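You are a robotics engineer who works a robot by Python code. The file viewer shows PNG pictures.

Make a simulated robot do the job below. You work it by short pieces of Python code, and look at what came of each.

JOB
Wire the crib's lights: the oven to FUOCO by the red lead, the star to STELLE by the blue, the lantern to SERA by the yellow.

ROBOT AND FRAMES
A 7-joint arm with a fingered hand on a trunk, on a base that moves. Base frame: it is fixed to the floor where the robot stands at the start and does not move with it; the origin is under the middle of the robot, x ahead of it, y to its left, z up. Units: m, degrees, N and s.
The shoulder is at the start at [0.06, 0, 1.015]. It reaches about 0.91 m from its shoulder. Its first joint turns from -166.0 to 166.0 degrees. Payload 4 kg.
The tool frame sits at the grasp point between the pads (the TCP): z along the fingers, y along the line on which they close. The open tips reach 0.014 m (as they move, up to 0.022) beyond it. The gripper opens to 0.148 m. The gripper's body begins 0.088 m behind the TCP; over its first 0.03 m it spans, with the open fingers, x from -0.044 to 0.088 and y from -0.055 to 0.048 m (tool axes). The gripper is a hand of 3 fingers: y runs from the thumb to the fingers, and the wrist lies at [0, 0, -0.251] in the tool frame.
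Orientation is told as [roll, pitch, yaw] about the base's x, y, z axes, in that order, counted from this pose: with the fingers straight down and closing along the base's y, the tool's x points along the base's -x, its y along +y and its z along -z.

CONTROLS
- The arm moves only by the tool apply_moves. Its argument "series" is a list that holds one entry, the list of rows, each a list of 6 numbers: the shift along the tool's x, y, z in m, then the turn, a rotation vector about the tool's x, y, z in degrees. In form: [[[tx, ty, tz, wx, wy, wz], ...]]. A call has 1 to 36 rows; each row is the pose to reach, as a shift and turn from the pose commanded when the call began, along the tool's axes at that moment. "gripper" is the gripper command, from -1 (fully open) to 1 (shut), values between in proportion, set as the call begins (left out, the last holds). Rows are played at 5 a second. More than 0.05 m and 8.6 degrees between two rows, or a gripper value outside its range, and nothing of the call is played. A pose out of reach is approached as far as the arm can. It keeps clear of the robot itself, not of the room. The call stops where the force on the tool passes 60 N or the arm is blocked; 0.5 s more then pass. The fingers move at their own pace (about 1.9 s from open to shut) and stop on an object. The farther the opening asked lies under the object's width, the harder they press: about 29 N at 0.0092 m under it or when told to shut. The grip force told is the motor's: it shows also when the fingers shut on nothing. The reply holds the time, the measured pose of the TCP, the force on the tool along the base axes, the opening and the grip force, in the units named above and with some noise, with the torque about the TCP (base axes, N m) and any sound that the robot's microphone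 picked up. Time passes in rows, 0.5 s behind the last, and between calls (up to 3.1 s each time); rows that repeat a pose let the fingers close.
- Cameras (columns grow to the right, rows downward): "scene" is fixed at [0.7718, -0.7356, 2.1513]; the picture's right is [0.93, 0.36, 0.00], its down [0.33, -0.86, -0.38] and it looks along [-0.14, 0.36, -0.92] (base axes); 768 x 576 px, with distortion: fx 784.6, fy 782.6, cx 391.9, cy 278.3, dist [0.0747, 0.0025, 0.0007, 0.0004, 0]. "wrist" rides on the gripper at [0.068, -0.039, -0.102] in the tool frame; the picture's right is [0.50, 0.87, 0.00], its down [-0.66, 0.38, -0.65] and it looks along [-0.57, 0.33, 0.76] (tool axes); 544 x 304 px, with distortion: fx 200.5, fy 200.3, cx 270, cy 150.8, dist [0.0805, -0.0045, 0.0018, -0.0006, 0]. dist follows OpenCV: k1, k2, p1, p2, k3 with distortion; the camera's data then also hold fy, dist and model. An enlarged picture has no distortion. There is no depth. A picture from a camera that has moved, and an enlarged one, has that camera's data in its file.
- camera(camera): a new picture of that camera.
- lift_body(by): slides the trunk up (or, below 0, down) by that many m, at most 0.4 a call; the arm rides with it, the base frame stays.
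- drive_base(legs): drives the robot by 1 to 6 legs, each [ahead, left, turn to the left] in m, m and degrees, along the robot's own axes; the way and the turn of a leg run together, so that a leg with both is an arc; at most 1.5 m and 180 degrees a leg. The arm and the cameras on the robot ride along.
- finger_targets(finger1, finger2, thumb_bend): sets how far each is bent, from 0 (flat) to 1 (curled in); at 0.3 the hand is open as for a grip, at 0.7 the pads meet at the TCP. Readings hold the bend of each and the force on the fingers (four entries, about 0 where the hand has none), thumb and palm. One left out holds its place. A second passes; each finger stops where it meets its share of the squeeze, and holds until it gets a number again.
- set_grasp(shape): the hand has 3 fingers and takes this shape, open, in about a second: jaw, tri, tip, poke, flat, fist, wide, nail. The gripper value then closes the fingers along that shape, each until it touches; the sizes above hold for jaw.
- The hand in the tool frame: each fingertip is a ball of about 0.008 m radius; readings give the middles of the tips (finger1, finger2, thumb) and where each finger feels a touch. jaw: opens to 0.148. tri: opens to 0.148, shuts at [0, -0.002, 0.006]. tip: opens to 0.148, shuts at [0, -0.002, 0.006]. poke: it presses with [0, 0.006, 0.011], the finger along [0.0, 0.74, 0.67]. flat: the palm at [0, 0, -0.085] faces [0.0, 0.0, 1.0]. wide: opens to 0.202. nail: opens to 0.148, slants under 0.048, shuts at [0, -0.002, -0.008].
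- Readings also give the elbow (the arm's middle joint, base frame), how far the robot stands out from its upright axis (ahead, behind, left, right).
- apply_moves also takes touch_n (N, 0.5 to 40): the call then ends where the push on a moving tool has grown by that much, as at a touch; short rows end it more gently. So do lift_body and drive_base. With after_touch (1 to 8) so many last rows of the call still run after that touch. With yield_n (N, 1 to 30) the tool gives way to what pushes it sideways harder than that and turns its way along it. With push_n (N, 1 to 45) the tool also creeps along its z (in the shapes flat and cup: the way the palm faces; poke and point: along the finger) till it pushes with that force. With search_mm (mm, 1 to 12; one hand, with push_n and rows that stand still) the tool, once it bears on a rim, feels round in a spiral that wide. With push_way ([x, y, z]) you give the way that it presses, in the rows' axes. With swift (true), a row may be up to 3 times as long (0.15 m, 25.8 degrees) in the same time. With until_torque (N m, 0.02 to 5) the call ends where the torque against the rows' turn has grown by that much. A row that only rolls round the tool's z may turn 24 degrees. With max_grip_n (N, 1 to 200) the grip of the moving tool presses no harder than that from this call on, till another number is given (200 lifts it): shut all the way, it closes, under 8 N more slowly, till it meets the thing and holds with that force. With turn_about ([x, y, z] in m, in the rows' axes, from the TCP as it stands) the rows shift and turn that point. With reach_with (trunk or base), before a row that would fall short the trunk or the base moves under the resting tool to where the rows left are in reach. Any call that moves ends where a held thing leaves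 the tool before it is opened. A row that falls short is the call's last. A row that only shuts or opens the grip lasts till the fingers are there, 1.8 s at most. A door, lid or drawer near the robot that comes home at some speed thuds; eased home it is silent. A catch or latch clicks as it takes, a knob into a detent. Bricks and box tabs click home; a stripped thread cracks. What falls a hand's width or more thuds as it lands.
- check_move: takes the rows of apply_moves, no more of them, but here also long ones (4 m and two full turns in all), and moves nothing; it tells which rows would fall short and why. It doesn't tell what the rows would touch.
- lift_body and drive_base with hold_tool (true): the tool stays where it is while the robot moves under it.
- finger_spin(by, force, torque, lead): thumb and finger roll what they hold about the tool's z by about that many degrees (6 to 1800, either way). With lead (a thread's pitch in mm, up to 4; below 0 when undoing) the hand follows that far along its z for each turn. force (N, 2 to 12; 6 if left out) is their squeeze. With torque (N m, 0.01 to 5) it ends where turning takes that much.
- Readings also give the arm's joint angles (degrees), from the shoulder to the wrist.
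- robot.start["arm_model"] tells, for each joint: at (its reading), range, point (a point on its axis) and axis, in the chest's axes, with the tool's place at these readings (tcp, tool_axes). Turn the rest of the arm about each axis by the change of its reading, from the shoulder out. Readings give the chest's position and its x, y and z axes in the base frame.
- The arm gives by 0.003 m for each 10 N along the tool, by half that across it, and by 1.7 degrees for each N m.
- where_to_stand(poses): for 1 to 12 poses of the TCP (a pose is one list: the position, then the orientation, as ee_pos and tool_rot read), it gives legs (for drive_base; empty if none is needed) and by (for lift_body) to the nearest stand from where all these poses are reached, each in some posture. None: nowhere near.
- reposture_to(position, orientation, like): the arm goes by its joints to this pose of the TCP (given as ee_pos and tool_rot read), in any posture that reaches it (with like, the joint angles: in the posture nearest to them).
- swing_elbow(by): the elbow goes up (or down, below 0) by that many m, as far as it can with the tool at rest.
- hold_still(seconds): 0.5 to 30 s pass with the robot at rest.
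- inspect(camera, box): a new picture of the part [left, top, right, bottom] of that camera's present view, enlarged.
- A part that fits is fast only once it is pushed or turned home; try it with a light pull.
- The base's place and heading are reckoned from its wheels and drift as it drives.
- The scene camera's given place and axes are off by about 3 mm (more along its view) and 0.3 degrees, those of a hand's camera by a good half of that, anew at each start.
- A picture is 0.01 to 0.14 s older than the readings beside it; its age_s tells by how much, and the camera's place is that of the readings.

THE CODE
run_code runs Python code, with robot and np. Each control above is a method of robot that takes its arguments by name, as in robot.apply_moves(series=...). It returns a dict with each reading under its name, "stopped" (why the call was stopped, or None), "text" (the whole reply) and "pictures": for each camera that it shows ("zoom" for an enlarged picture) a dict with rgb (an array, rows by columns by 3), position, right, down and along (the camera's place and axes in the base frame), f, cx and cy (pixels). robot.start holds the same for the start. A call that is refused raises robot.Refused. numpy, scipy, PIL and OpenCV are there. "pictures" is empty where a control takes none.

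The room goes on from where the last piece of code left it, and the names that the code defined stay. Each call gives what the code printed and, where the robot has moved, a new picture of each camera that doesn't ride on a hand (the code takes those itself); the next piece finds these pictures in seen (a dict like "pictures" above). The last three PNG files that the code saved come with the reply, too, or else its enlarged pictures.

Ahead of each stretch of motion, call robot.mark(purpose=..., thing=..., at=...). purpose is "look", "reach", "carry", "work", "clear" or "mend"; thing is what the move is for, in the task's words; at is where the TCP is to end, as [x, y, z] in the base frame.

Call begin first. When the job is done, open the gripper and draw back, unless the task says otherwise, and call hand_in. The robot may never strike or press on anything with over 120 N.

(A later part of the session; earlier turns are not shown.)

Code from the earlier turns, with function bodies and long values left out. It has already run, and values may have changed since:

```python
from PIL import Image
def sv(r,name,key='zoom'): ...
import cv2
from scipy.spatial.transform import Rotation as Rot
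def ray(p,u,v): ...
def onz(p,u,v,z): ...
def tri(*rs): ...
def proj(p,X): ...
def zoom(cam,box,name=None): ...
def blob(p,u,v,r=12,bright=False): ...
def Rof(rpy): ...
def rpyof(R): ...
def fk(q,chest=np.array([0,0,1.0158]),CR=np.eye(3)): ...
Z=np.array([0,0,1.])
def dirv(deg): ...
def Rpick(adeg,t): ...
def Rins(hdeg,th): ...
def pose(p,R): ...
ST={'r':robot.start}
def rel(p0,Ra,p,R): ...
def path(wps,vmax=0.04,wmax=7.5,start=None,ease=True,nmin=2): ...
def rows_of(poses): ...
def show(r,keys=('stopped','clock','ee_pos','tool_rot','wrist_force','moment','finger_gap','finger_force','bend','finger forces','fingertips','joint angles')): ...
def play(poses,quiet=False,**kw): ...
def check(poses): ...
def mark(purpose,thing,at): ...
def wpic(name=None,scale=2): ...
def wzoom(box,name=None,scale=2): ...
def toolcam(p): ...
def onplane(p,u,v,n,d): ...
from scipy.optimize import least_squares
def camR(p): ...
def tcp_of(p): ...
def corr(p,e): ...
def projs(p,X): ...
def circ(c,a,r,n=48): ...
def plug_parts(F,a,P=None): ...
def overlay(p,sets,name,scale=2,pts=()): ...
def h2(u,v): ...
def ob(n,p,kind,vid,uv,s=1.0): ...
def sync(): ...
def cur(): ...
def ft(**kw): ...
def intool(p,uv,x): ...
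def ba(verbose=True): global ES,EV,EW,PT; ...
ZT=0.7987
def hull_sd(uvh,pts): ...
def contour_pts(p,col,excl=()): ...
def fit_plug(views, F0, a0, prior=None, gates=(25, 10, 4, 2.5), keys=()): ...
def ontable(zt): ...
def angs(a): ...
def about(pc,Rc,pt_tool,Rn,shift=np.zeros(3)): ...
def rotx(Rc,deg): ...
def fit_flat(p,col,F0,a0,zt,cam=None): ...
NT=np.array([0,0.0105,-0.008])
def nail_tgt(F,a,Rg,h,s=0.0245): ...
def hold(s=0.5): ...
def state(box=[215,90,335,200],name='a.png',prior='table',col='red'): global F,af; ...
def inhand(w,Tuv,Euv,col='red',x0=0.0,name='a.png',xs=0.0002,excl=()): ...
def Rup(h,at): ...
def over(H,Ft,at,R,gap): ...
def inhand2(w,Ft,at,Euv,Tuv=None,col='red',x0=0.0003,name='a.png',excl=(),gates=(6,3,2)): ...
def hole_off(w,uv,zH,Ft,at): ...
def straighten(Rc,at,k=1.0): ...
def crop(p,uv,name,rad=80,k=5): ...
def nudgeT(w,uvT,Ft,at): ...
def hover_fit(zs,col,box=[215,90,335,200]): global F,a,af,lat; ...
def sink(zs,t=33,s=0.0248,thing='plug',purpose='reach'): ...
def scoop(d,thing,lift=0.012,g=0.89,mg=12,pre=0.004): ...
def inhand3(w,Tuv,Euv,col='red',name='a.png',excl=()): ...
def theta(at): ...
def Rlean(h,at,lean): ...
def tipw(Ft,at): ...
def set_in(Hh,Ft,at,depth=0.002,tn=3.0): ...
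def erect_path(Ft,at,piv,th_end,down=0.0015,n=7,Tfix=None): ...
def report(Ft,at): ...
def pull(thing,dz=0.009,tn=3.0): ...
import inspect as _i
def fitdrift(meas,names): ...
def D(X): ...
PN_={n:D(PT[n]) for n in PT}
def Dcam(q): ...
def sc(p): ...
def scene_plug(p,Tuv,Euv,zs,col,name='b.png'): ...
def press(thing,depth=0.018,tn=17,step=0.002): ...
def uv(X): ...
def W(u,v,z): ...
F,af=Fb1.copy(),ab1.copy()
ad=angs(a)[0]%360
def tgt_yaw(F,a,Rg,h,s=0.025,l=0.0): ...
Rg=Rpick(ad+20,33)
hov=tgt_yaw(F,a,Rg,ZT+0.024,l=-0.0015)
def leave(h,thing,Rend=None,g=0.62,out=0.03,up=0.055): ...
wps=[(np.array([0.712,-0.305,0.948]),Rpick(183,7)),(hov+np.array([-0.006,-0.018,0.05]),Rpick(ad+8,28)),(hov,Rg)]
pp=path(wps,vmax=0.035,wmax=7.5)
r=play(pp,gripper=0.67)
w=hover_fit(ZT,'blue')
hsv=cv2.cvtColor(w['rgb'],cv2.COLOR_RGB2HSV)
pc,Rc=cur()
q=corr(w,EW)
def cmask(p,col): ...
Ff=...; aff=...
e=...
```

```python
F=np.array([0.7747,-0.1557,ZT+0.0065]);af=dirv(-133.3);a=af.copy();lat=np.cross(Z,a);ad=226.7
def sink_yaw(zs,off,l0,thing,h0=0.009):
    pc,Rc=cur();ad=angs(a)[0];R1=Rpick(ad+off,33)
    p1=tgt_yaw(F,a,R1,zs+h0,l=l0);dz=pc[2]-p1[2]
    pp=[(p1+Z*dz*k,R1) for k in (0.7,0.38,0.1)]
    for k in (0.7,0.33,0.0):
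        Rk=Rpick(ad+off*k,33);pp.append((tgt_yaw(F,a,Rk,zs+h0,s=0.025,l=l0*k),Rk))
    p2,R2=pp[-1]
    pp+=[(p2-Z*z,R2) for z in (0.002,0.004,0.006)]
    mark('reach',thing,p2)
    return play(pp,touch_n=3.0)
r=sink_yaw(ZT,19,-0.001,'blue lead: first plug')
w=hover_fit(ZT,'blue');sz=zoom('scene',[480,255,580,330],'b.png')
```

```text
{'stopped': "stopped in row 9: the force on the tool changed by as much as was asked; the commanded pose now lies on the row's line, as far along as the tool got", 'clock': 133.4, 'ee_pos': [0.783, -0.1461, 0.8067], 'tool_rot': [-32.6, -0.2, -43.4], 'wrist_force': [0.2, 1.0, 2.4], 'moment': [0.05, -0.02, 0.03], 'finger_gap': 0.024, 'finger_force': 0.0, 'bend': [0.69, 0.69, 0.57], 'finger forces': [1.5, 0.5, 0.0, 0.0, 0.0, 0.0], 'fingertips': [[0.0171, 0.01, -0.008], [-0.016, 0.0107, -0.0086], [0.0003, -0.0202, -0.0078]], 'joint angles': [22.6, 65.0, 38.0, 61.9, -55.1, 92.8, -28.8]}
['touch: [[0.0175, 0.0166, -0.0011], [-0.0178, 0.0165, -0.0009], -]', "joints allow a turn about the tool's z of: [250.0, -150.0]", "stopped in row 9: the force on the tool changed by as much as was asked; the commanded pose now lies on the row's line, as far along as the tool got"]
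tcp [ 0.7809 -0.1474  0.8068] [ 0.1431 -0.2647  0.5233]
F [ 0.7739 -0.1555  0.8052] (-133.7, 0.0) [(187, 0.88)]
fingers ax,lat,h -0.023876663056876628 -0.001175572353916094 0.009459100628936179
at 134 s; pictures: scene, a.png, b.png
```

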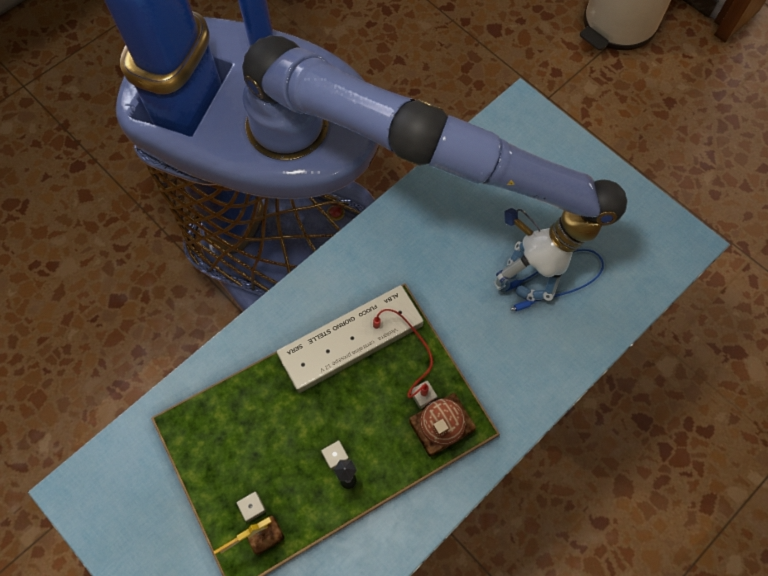

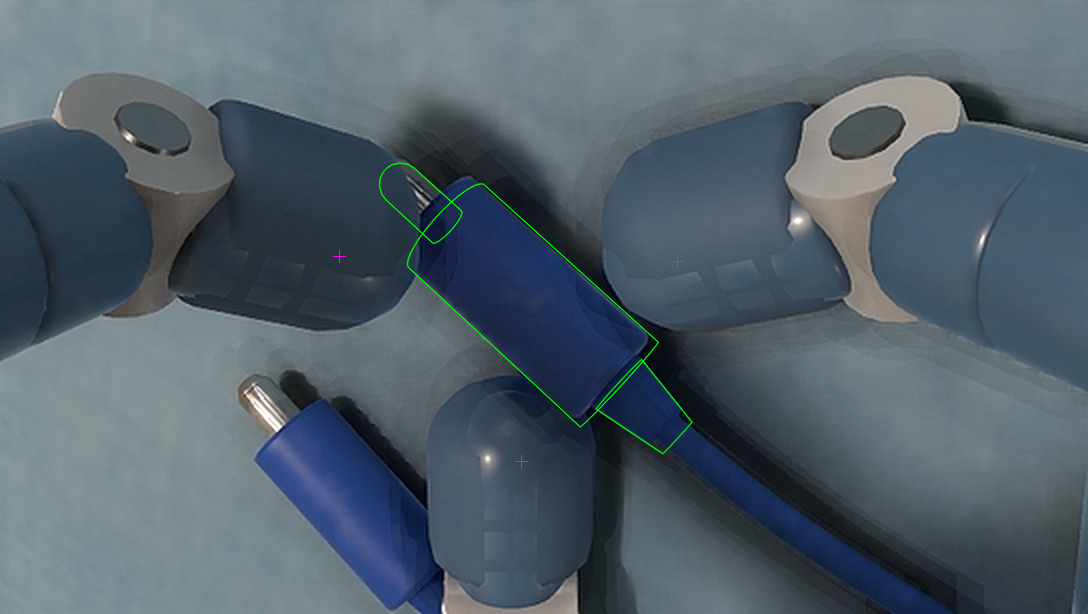

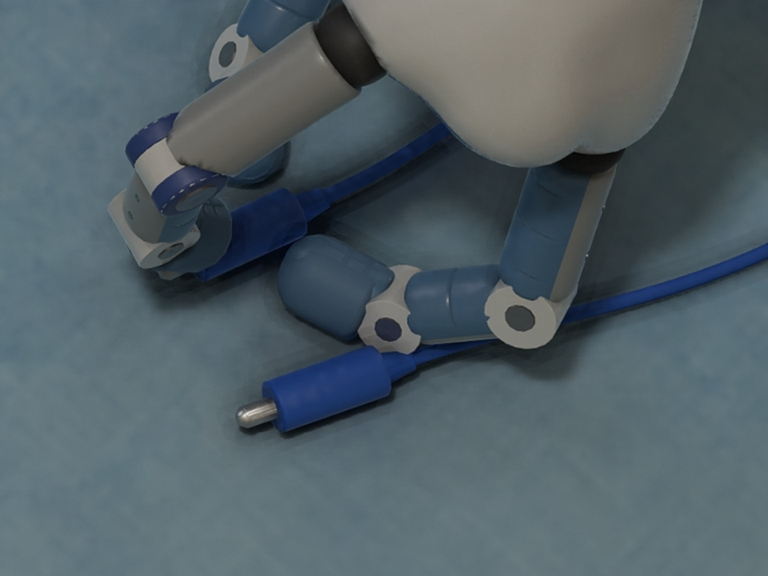

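```python
pc,Rc=cur();q=corr(w,EW)
Ff,aff,e=fit_plug([(q,contour_pts(w,'blue',excl=[(180,60,212,150),(205,185,290,260),(300,100,330,160)]))],F+0.0014*a,af,prior=lambda F,a:[a[2]/0.001,(F[2]-ZT-0.0065-0.0007)/0.0003],gates=(4,3,2),keys=[(q,'E',h2(673,436),0.7)]);print(Ff,angs(aff),e)
overlay(q,plug_parts(Ff,aff),'b.png')
m=pc+Rc@NT;ax=(m-Ff)@a;la=(m-Ff)@lat;print(ax,la)
d=(-0.025-ax)*a-la*lat;print(d)
assert np.linalg.norm(d)<0.003
r=scoop(d,'blue lead: first plug')
sync();w=wzoom([215,90,335,200],'a.png')
```

```text
[ 0.7728 -0.156   0.8061] (-133.3, 0.0) [(161, 0.93)]
-0.024948148698715086 -0.00017092528104732497
[ 0.0002 -0.0001  0.    ]
{'stopped': None, 'clock': 135.8, 'ee_pos': [0.7824, -0.1482, 0.8273], 'tool_rot': [-52.8, 0.0, -43.2], 'wrist_force': [-0.2, 0.4, -0.3], 'moment': [0.05, 0.04, 0.01], 'finger_gap': 0.0127, 'finger_force': 11.6, 'bend': [0.73, 0.72, 0.61], 'finger forces': [9.3, 9.1, 0.0, 0.1, 2.9, 0.1], 'fingertips': [[0.013, 0.0049, -0.0086], [-0.0123, 0.0059, -0.0088], [0.0002, -0.0109, -0.0102]], 'joint angles': [9.2, 76.4, 28.6, 39.0, -61.1, 112.2, -37.7]}
['touch: [[0.0057, 0.0055, -0.0033], [-0.0064, 0.0069, -0.0032], [-0.0002, -0.0042, -0.0037]]', "joints allow a turn about the tool's z of: [220.0, -130.0]"]
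at 136 s; pictures: scene, b.png, a.png
```

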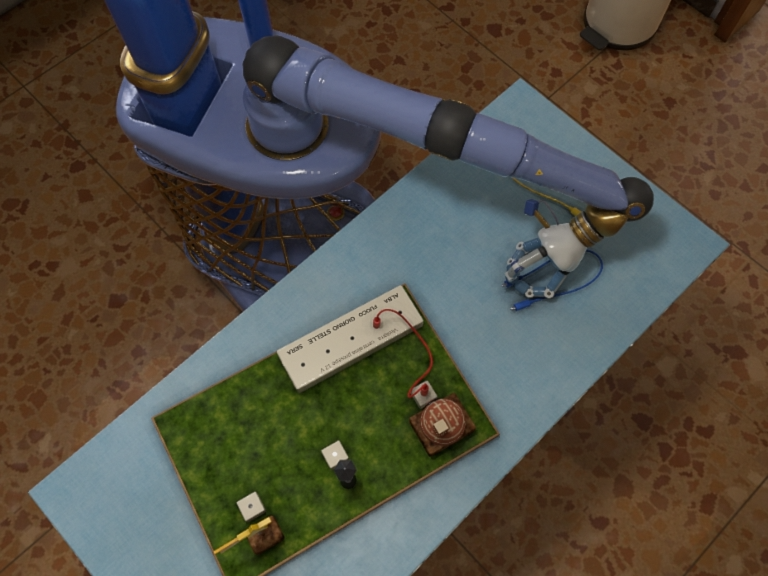

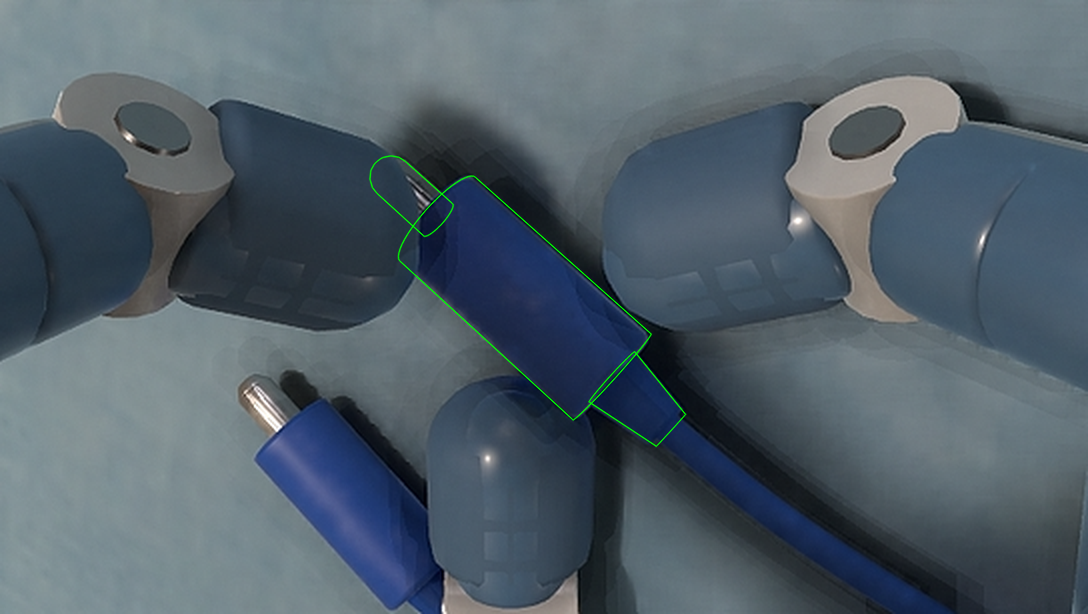

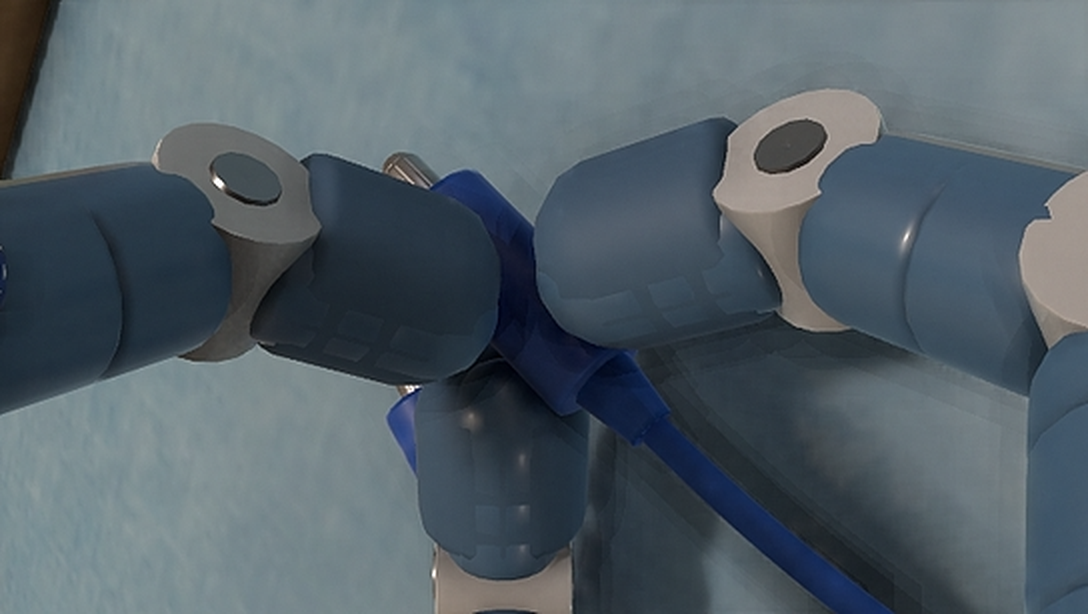

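```python
Ft,at=inhand3(w,h2(404,172),h2(655,428),'blue',excl=[(180,185,215,250)])
def shaped(wps,vmax=0.04,wmax=7.5,n=6,start=None):
    p0,R0=start if start is not None else cur()
    base=path(wps,vmax=vmax,wmax=wmax,ease=False,start=(p0,R0))
    P=np.array([p0]*(n-1)+[b[0] for b in base]+[base[-1][0]]*(n-1))
    Rs=Rot.from_matrix([R0]*(n-1)+[b[1] for b in base]+[base[-1][1]]*(n-1))
    return [(P[i:i+n].mean(0),Rs[i:i+n].mean().as_matrix()) for i in range(len(P)-n+1)]
pc,Rc=cur();print(uv(pc))
wps=[(W(0.165,0.10,0.96),Rpick(220,28)),(W(0.155,0.10,1.12),Rpick(200,-5)),(W(0.11,0.03,1.21),Rpick(182,-18)),(W(0.0,-0.06,1.23),Rpick(168,-22)),(W(-0.25,-0.05,1.21),Rpick(148,-25)),(W(-0.437,0.005,1.17),Rpick(132,-28))]
pp=shaped(wps,vmax=0.042);print(len(pp));check(pp)
for p,R_ in pp[::3]:print(uv(p),round(p[2],3),np.round(rpyof(R_)))
```

```text
keys [ 0.0002 -0.0145  0.0128] [ 0.0002  0.0183 -0.0134] 0.04193701076895176 theta 51.41634460700289
fit [-0.0006 -0.0086  0.0094] [-0.0394 -0.7407  0.6707] [(122, 1.03)] theta 47.84015404944434 side -2.2575531699289373
  s 0.0193 x 0.0056 n -0.0001
  s 0.0198 x -0.0065 n -0.0011
  s 0.0121 x -0.0 n 0.0068
[0.1675 0.0966]
32
every row is in reach
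fingertips at the last pose, as now bent (base frame): [[0.336, -0.545, 1.181], [0.318, -0.562, 1.182], [0.316, -0.542, 1.176]]
[0.1675 0.0968] 0.833 [-14.  13.  -1.]
[0.1664 0.0982] 0.889 [-6.  6. -2.]
[0.1632 0.1006] 0.987 [  7.  -8. -10.]
[0.1568 0.0985] 1.079 [ 22. -21. -24.]
[0.132 0.065] 1.164 [ 35. -29. -44.]
[ 0.0677 -0.0043] 1.216 [ 43. -33. -62.]
[-0.0327 -0.0584] 1.227 [ 46. -35. -76.]
[-0.1489 -0.0659] 1.22 [ 48. -36. -87.]
[-0.2669 -0.0452] 1.206 [ 49. -36. -97.]
[-0.3752 -0.016 ] 1.185 [  51.  -37. -107.]
[-0.4309  0.0026] 1.172 [  52.  -37. -112.]
at 136 s; pictures: scene, a.png
```

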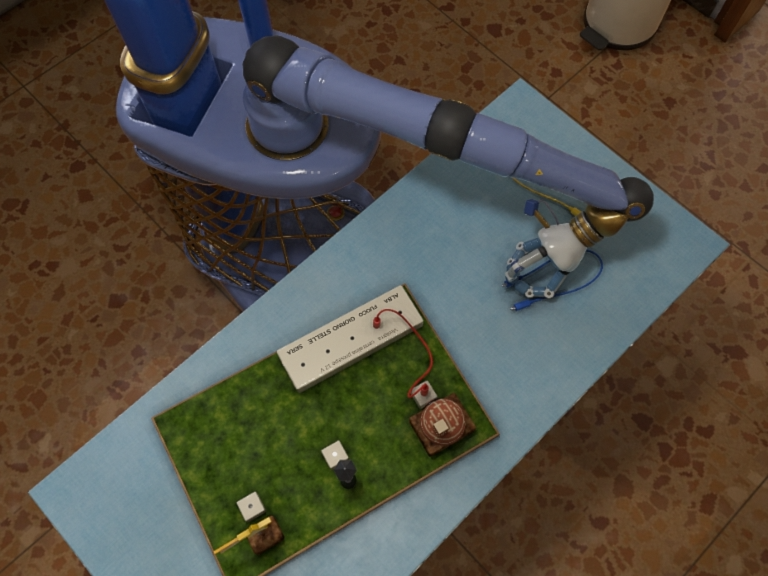

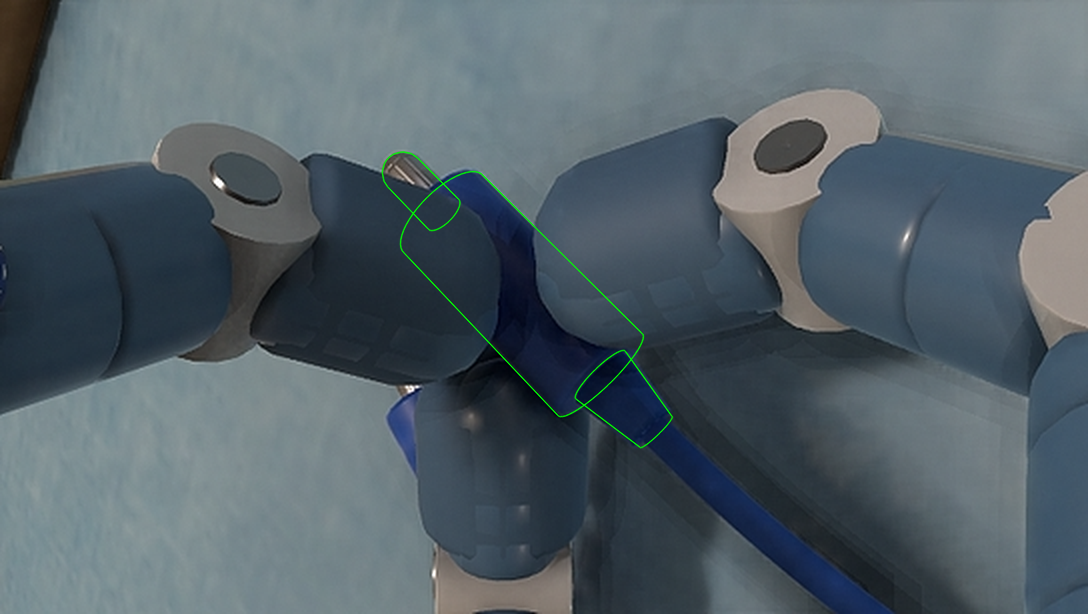

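```python
import types
used=set()
def names(c):
    s=set(c.co_names)
    for k in c.co_consts:
        if isinstance(k,types.CodeType):s|=names(k)
    return s
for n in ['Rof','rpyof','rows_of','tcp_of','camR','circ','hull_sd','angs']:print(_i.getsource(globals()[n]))
for k,f in list(globals().items()):
    if isinstance(f,types.FunctionType) and f.__globals__ is globals():
        g={n for n in names(f.__code__) if n in globals() and not isinstance(globals()[n],(types.FunctionType,types.ModuleType,type))}
        g-={'robot','Z','ST','EW','ES','PL'}
        if g:print(k,g)
R0=np.diag([-1.,1,-1]);print(rpyof(cur()[1]),ST['r']['tool_rot'])
wps[-2]=(W(-0.25,-0.05,1.225),Rpick(148,-25));wps[-1]=(W(-0.437,0.005,1.195),Rpick(132,-28))
pp=shaped(wps,vmax=0.042);print(len(pp));check(pp)
```

```text
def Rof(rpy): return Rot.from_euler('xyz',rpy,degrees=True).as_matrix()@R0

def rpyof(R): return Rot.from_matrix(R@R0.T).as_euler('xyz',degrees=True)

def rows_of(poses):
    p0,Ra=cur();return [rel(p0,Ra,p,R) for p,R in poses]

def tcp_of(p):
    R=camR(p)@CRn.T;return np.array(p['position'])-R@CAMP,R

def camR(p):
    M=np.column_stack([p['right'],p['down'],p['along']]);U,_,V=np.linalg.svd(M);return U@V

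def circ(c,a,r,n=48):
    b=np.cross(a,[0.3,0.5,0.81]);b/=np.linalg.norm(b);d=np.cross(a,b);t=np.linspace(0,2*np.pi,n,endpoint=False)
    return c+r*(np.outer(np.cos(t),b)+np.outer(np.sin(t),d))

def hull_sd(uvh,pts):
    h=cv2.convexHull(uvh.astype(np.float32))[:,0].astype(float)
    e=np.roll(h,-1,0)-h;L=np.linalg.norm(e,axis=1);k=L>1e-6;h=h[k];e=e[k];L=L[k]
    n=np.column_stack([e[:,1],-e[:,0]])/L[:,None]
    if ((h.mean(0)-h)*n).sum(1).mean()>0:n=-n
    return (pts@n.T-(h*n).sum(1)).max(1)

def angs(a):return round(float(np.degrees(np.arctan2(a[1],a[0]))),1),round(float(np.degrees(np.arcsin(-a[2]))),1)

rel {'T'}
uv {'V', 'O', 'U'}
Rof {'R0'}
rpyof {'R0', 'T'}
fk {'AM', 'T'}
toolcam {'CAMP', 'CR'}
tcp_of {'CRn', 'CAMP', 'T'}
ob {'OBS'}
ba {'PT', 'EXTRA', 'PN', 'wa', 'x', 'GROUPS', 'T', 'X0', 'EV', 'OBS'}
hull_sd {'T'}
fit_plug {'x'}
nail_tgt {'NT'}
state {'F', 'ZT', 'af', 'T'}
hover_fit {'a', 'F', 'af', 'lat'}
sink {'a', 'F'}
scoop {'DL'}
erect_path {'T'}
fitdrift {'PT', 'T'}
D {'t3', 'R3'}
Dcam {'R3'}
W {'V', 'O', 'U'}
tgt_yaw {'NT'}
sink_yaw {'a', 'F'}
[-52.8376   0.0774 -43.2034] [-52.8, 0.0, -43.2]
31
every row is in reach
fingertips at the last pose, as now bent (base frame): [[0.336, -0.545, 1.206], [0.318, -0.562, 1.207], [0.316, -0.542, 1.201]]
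at 136 s; pictures: scene
```

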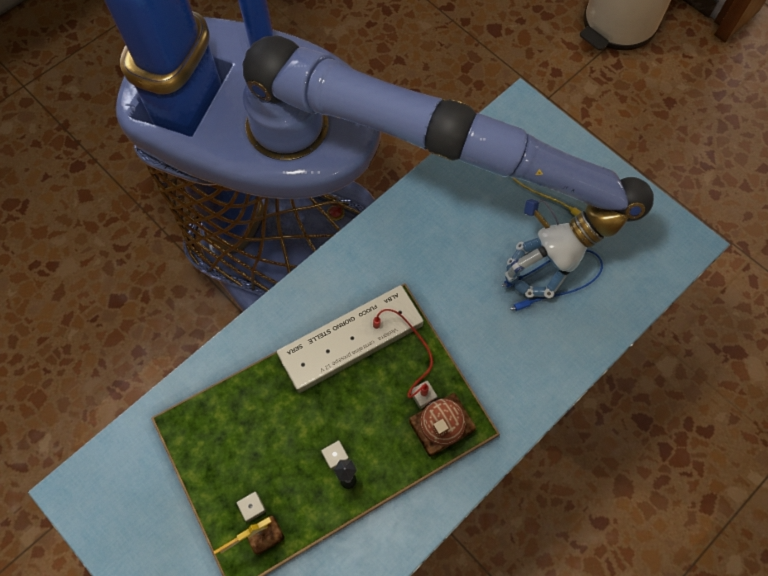

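```python
mark('carry','blue lead: first plug toward the star socket',pp[-1][0])
r=play(pp)
sync();w=wzoom([215,90,335,200],'a.png');wp=wpic('c.png');sz=zoom('scene',[90,280,330,460],'b.png');print(cur()[0],uv(cur()[0]))
```

```text
{'stopped': None, 'clock': 142.5, 'ee_pos': [0.3287, -0.5511, 1.1957], 'tool_rot': [28.1, 0.1, -138.2], 'wrist_force': [-0.4, -0.1, -0.4], 'moment': [-0.02, 0.03, 0.0], 'finger_gap': 0.0125, 'finger_force': 12.0, 'bend': [0.73, 0.73, 0.61], 'finger forces': [11.9, 12.0, 0.1, 0.0, 1.5, 0.1], 'fingertips': [[0.0114, 0.0062, -0.0099], [-0.0121, 0.0068, -0.0096], [-0.0004, -0.0115, -0.0087]], 'joint angles': [92.2, 21.3, -1.5, 57.2, 20.5, 81.6, -44.7]}
['touch: [[0.0044, 0.007, -0.0063], [-0.0056, 0.007, -0.0062], [-0.0006, -0.0077, -0.0026]]', "joints allow a turn about the tool's z of: [220.0, -130.0]"]
[ 0.3257 -0.5528  1.1961] [-0.4353  0.0007]
at 146 s; pictures: scene, a.png, c.png, b.png
```

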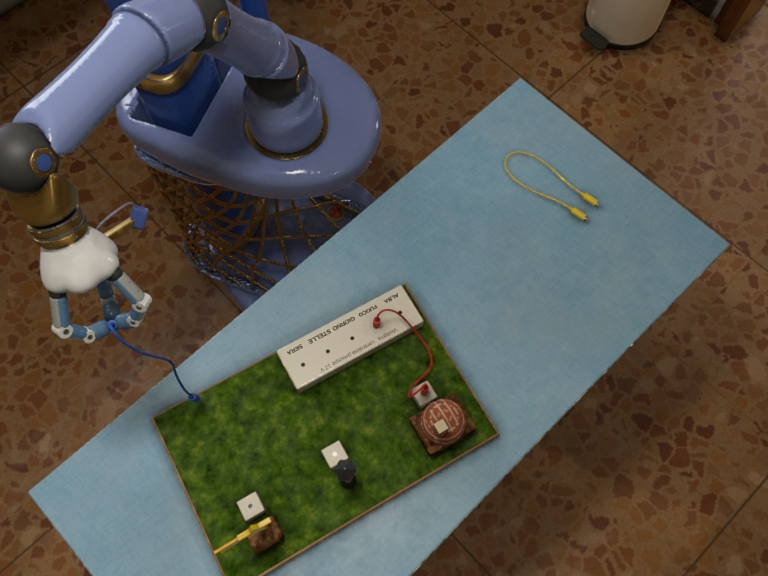

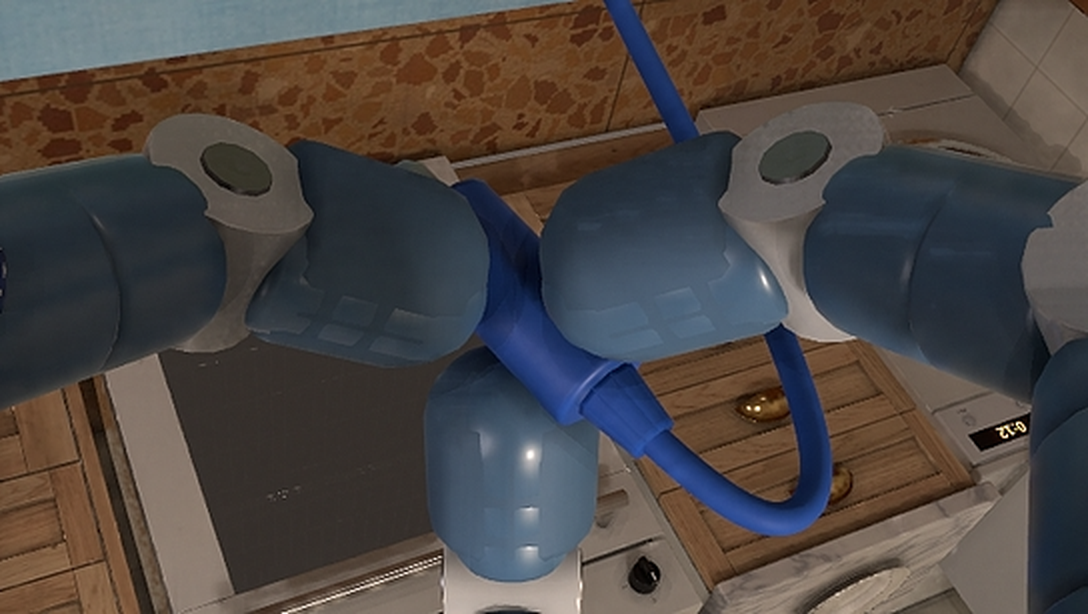

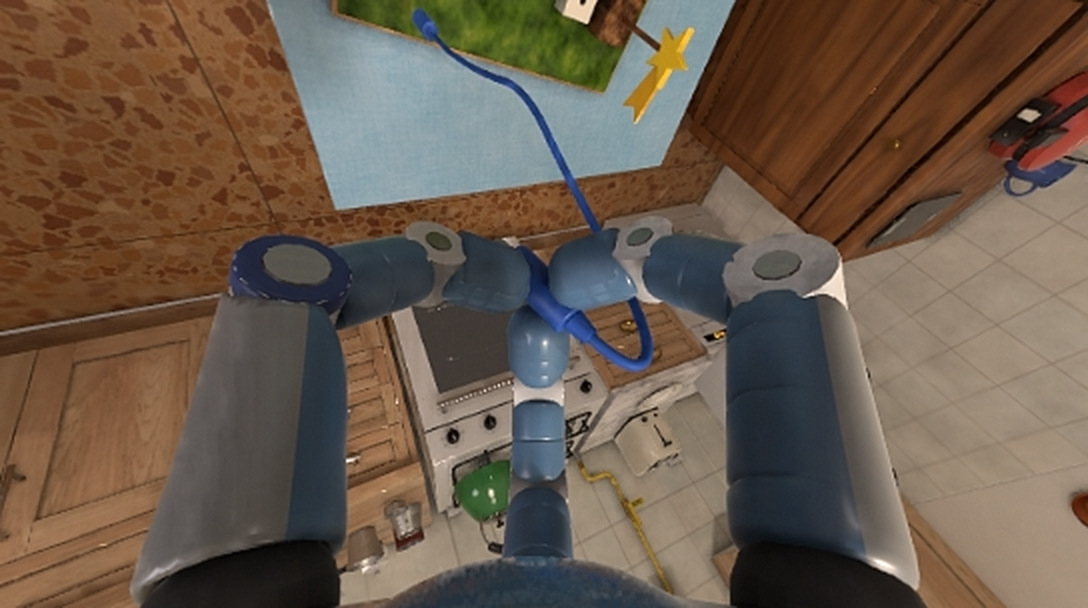

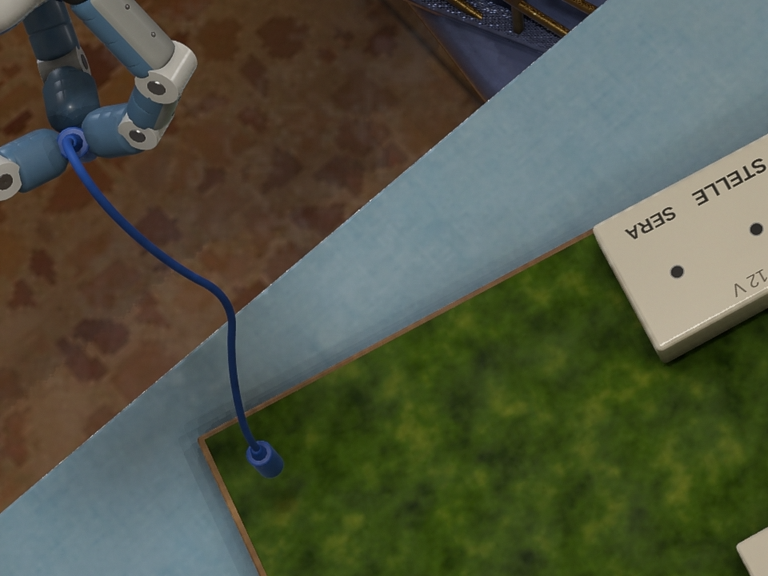

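```python
import time
wp2=wpic('a.png');sz2=zoom('scene',[90,280,330,460],'b.png')
X,e=tri(ray(corr(wp,EW),*h2(424,22)),ray(sc(sz),266,461));print('B earlier',X,uv(X),e)
def findB(p,col,roi):
    m=cmask(p,col).astype(np.float32);m=cv2.GaussianBlur(m,(0,0),3);x0,y0,x1,y1=roi;s=m[y0:y1,x0:x1];v,u=np.unravel_index(s.argmax(),s.shape);return u+x0,v+y0
for i in range(3):
    s_=zoom('scene',[90,280,330,460]);print(findB(s_,'blue',(200,300,480,560)),s_.get('age_s'))
```

```text
B earlier [ 0.3501 -0.6064  0.887 ] [-0.4613  0.0535] [0.0, 0.0]
(np.int64(294), np.int64(407)) 0.047
(np.int64(293), np.int64(407)) 0.047
(np.int64(293), np.int64(407)) 0.047
at 151 s; pictures: a.png, b.png
```

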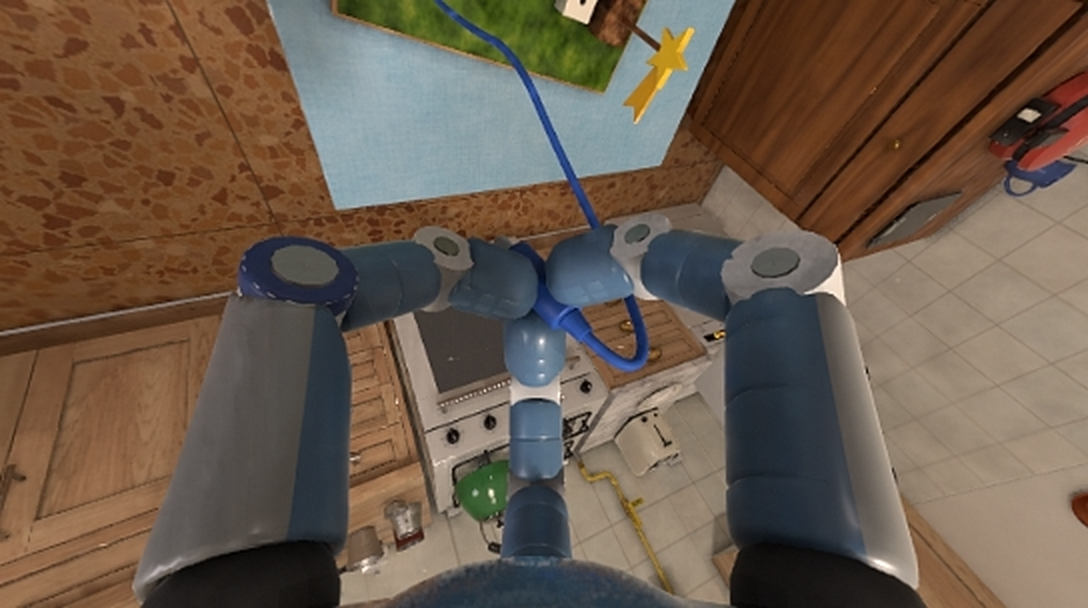

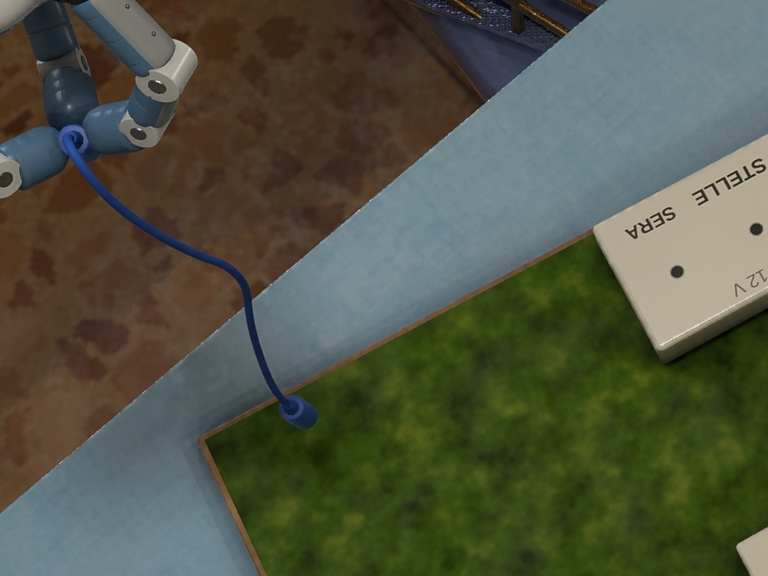

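```python
sync();H=PN_['star'];Ri=Rlean(128,at,15);hov=over(H,Ft,at,Ri,0.011)
wps=[(W(-0.424,0.008,1.135),Rpick(131,-28)),(W(-0.36,0.03,1.065),Rpick(130,-29)),(W(-0.322,0.08,1.0),Rpick(129,-30)),(W(-0.337,0.148,0.945),Rpick(128,-31)),(W(-0.39,0.196,0.905),Ri),(hov,Ri)]
pp=shaped(wps,vmax=0.028,n=4);print(len(pp))
t=robot.check_move(series=[rows_of(pp)])['text'];print(t)
assert t.startswith('every row is in reach')
mark('carry','blue lead: first plug to the star socket',hov)
r=play(pp)
sync();w0=wzoom([215,90,335,200],'b.png');w=wzoom([225,95,285,140],'a.png');wp=wpic('c.png')
print(cur()[0],hov); print('pred hole',projs(corr(w,EW),H)*2,'pred T',projs(corr(toolcam(w),EW),Ft+0.0075*at)*2)
```

```text
21
every row is in reach
fingertips at the last pose, as now bent (base frame): [[0.519, -0.672, 0.882], [0.5, -0.687, 0.881], [0.501, -0.668, 0.874]]
{'stopped': None, 'clock': 155.5, 'ee_pos': [0.5111, -0.6809, 0.8711], 'tool_rot': [32.6, 2.1, -141.1], 'wrist_force': [0.2, -0.9, 0.0], 'moment': [-0.01, -0.02, -0.02], 'finger_gap': 0.012, 'finger_force': 11.8, 'bend': [0.73, 0.73, 0.91], 'finger forces': [8.7, 8.9, 0.0, 0.0, 2.1, 0.0], 'fingertips': [[0.0119, 0.0041, -0.01], [-0.0124, 0.0047, -0.0104], [-0.0008, -0.0093, -0.0119]], 'joint angles': [77.7, 53.3, 3.8, 62.5, 20.3, 36.7, -38.0]}
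['touch: [[0.0063, 0.005, -0.0056], [-0.0062, 0.006, -0.0068], [-0.0004, -0.0043, -0.0066]]', "joints allow a turn about the tool's z of: [230.0, -170.0]"]
[ 0.5094 -0.6809  0.8703] [ 0.511  -0.6786  0.8702]
pred hole [[352.5988 133.8352]] pred T [[470.0685 353.3658]]
at 156 s; pictures: scene, b.png, a.png, c.png
```

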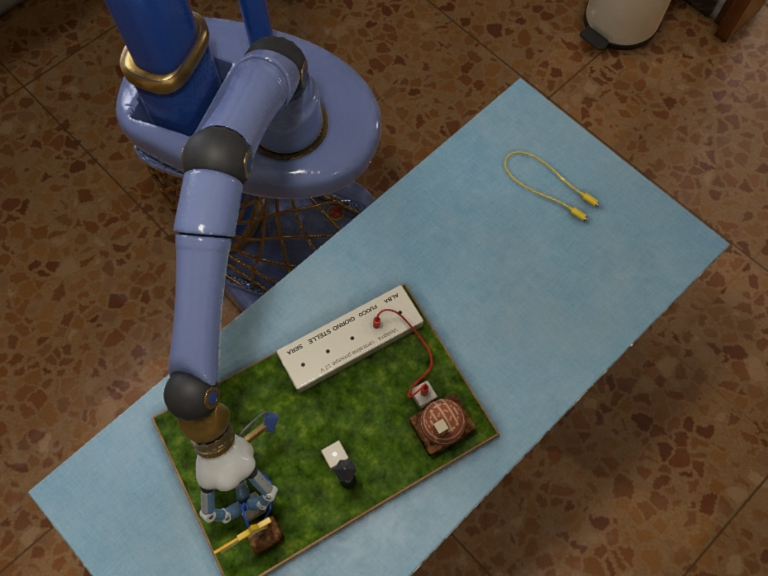

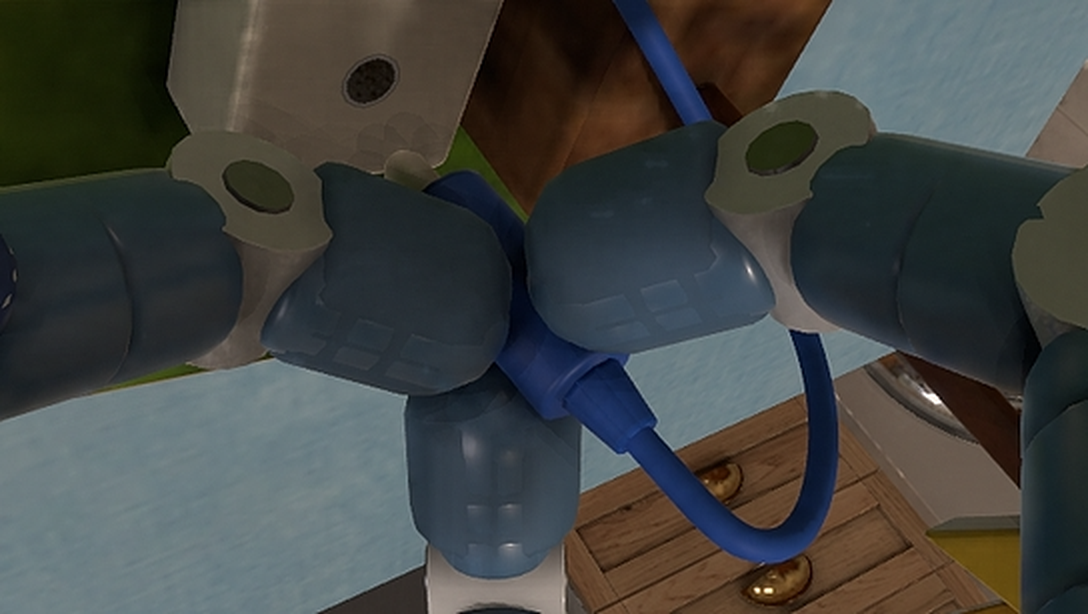

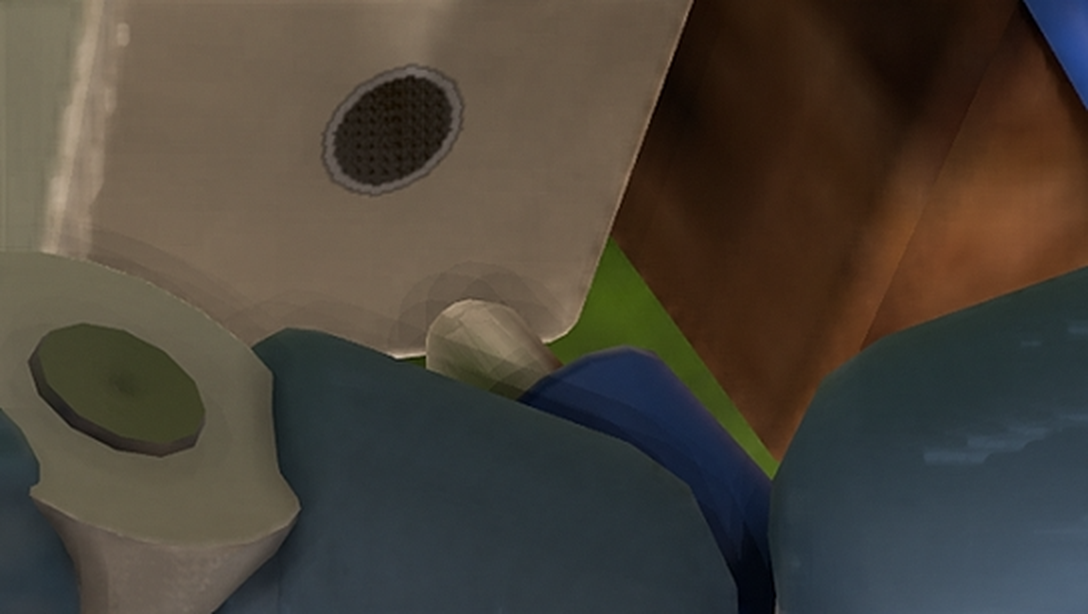

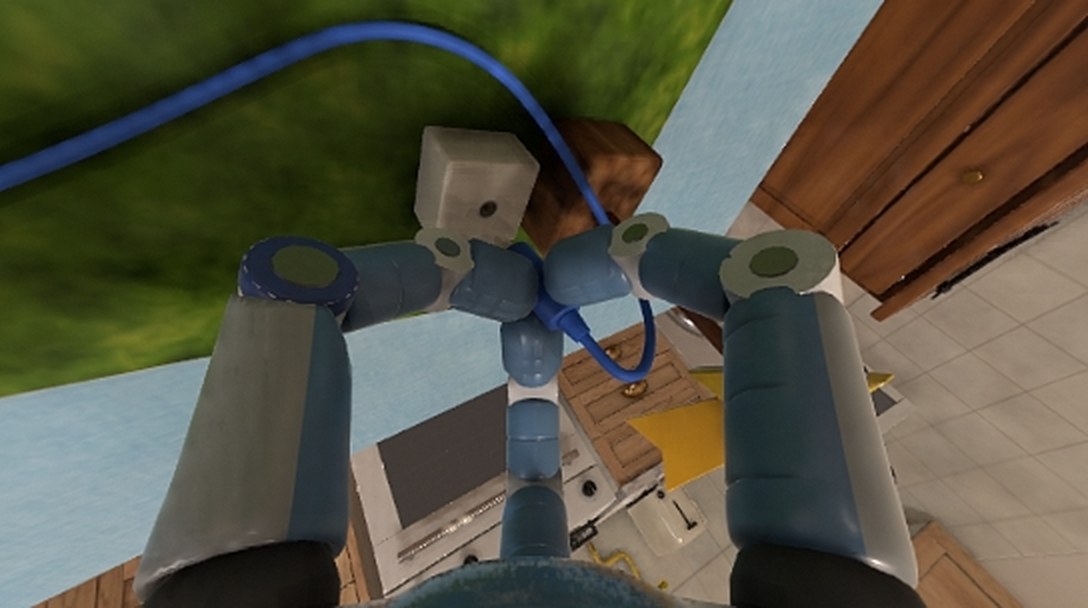

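```python
Ft,at=inhand3(w0,h2(408,174),h2(636,439),'blue',name='b.png')
Ft,at=nudgeT(w,h2(477,348),Ft,at);print(Ft,at,theta(at))
overlay(corr(toolcam(w),EW),plug_parts(Ft,at),'a.png')
Hh,Tw,aw=hole_off(w,h2(393,130),H[2],Ft,at)
def ring_fit(w,uv2,zH):
    # outer ring radius as seen on the plane zH
    g=cv2.cvtColor(w['rgb'],cv2.COLOR_RGB2GRAY).astype(np.float32);u,v=h2(*uv2);q=corr(w,EW);C=onz(q,u,v,zH)
    pts=[]
    for t in np.arange(0,360,10):
        rr=np.arange(0.002,0.0052,0.00004);X=C+np.outer(rr,dirv(t));p=projs(q,X).astype(np.float32)
        s=cv2.remap(g,p[:,0][None],p[:,1][None],cv2.INTER_LINEAR)[0];s=np.convolve(s,np.ones(3)/3,'same');dd=np.diff(s)[3:-3]
        k=dd.argmax()+3;pts.append(X[k,:2])
    pts=np.array(pts);f=least_squares(lambda x:np.linalg.norm(pts-x[:2],axis=1)-x[2],[*C[:2],0.003],loss='soft_l1',f_scale=0.00005)
    return np.array([*f.x[:2],zH]),f.x[2],np.std(f.fun)
print(ring_fit(w,(393,130),H[2]))
for nm in ('wz2_',):
    q=corr(globals()[nm],EW);uvh=projs(q,PT['FUOCO'])[0]*2;print(nm,uvh,ring_fit(globals()[nm],uvh,PT['FUOCO'][2]))
```

```text
keys [-0.0001 -0.0138  0.0134] [-0.0001  0.0158 -0.0159] 0.04167572956893606 theta 45.287441246699366
fit [-0.0009 -0.0092  0.0089] [-0.0377 -0.7     0.7132] [(113, 0.94)] theta 44.464475608931764 side -2.162350918629912
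  s 0.0206 x 0.0064 n 0.0001
  s 0.0216 x -0.0061 n 0.0002
  s 0.0145 x -0.0 n 0.0074
[-0.0004 -0.0089  0.0091] [-0.0165 -0.6888  0.7248] 43.53911423210172
hole [ 0.5097 -0.6763  0.8369] tip [ 0.5068 -0.6773  0.848 ] d [ 0.0029  0.001  -0.0111] axis [-0.1014  0.1581 -0.9822] tilt 10.827422605084701
(array([ 0.5096, -0.6764,  0.8369]), np.float64(0.003283171647579329), np.float64(5.9742118132840185e-05))
wz2_ [422.0565 172.4974] (array([ 0.5906, -0.322 ,  0.8445]), np.float64(0.003292850447902629), np.float64(5.403827370590251e-05))
at 156 s; pictures: b.png, a.png
```

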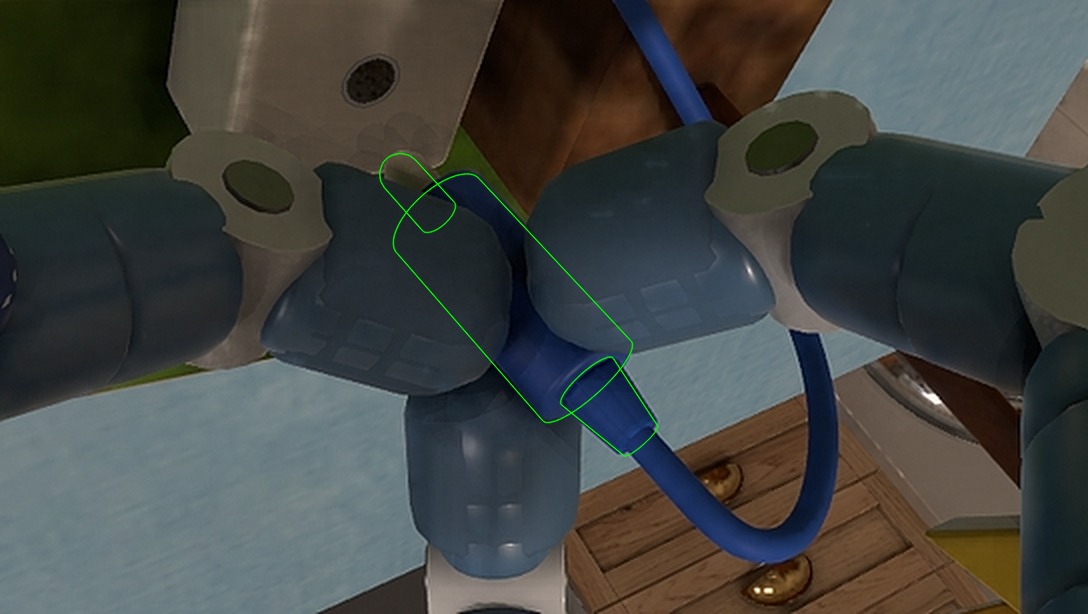

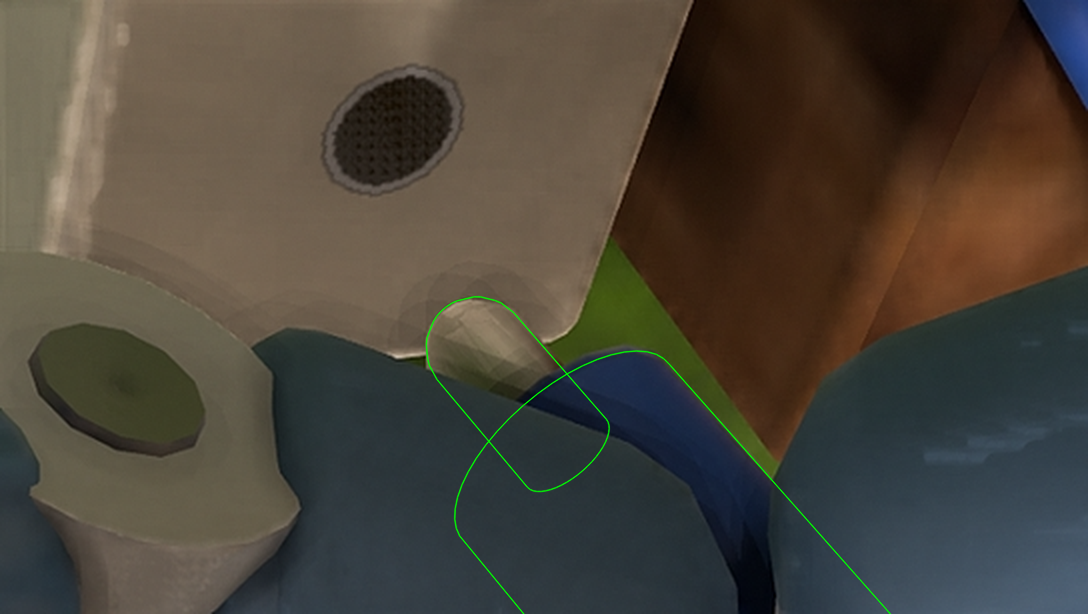

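```python
pp=set_in(Hh,Ft,at,depth=0.0025)
print([np.round(p[0]-cur()[0],4) for p in pp])
mark('carry','blue lead: pin into the star socket',pp[-1][0])
r=play(pp,touch_n=3)
sync();w0=wzoom([215,90,335,200],'b.png');w=wzoom([225,95,285,140],'a.png');print(cur()[0])
```

```text
[array([ 0.0026,  0.0014, -0.0045]), array([ 0.0026,  0.0014, -0.009 ]), array([ 0.0026,  0.0014, -0.0105]), array([ 0.0026,  0.0014, -0.012 ]), array([ 0.0026,  0.0014, -0.0135]), array([ 0.0026,  0.0014, -0.015 ]), array([ 0.0026,  0.0014, -0.016 ])]
{'stopped': "stopped in row 7: the force on the tool changed by as much as was asked; the commanded pose now lies on the row's line, as far along as the tool got", 'clock': 157.6, 'ee_pos': [0.5131, -0.6791, 0.8558], 'tool_rot': [32.7, 2.1, -141.2], 'wrist_force': [-0.4, 1.5, -0.4], 'moment': [0.02, 0.01, 0.01], 'finger_gap': 0.012, 'finger_force': 12.0, 'bend': [0.73, 0.73, 0.61], 'finger forces': [10.5, 11.2, 0.1, 0.1, 2.3, 0.0], 'fingertips': [[0.0116, 0.0042, -0.0099], [-0.0124, 0.0047, -0.0104], [0.0001, -0.0101, -0.0108]], 'joint angles': [77.6, 54.1, 4.1, 63.5, 20.5, 34.9, -38.4]}
['touch: [[0.0067, 0.0063, -0.0056], [-0.0059, 0.0056, -0.0067], [0.0, -0.0062, -0.0048]]', "joints allow a turn about the tool's z of: [230.0, -170.0]", "stopped in row 7: the force on the tool changed by as much as was asked; the commanded pose now lies on the row's line, as far along as the tool got"]
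[ 0.5132 -0.6789  0.8555]
at 158 s; pictures: scene, b.png, a.png
```

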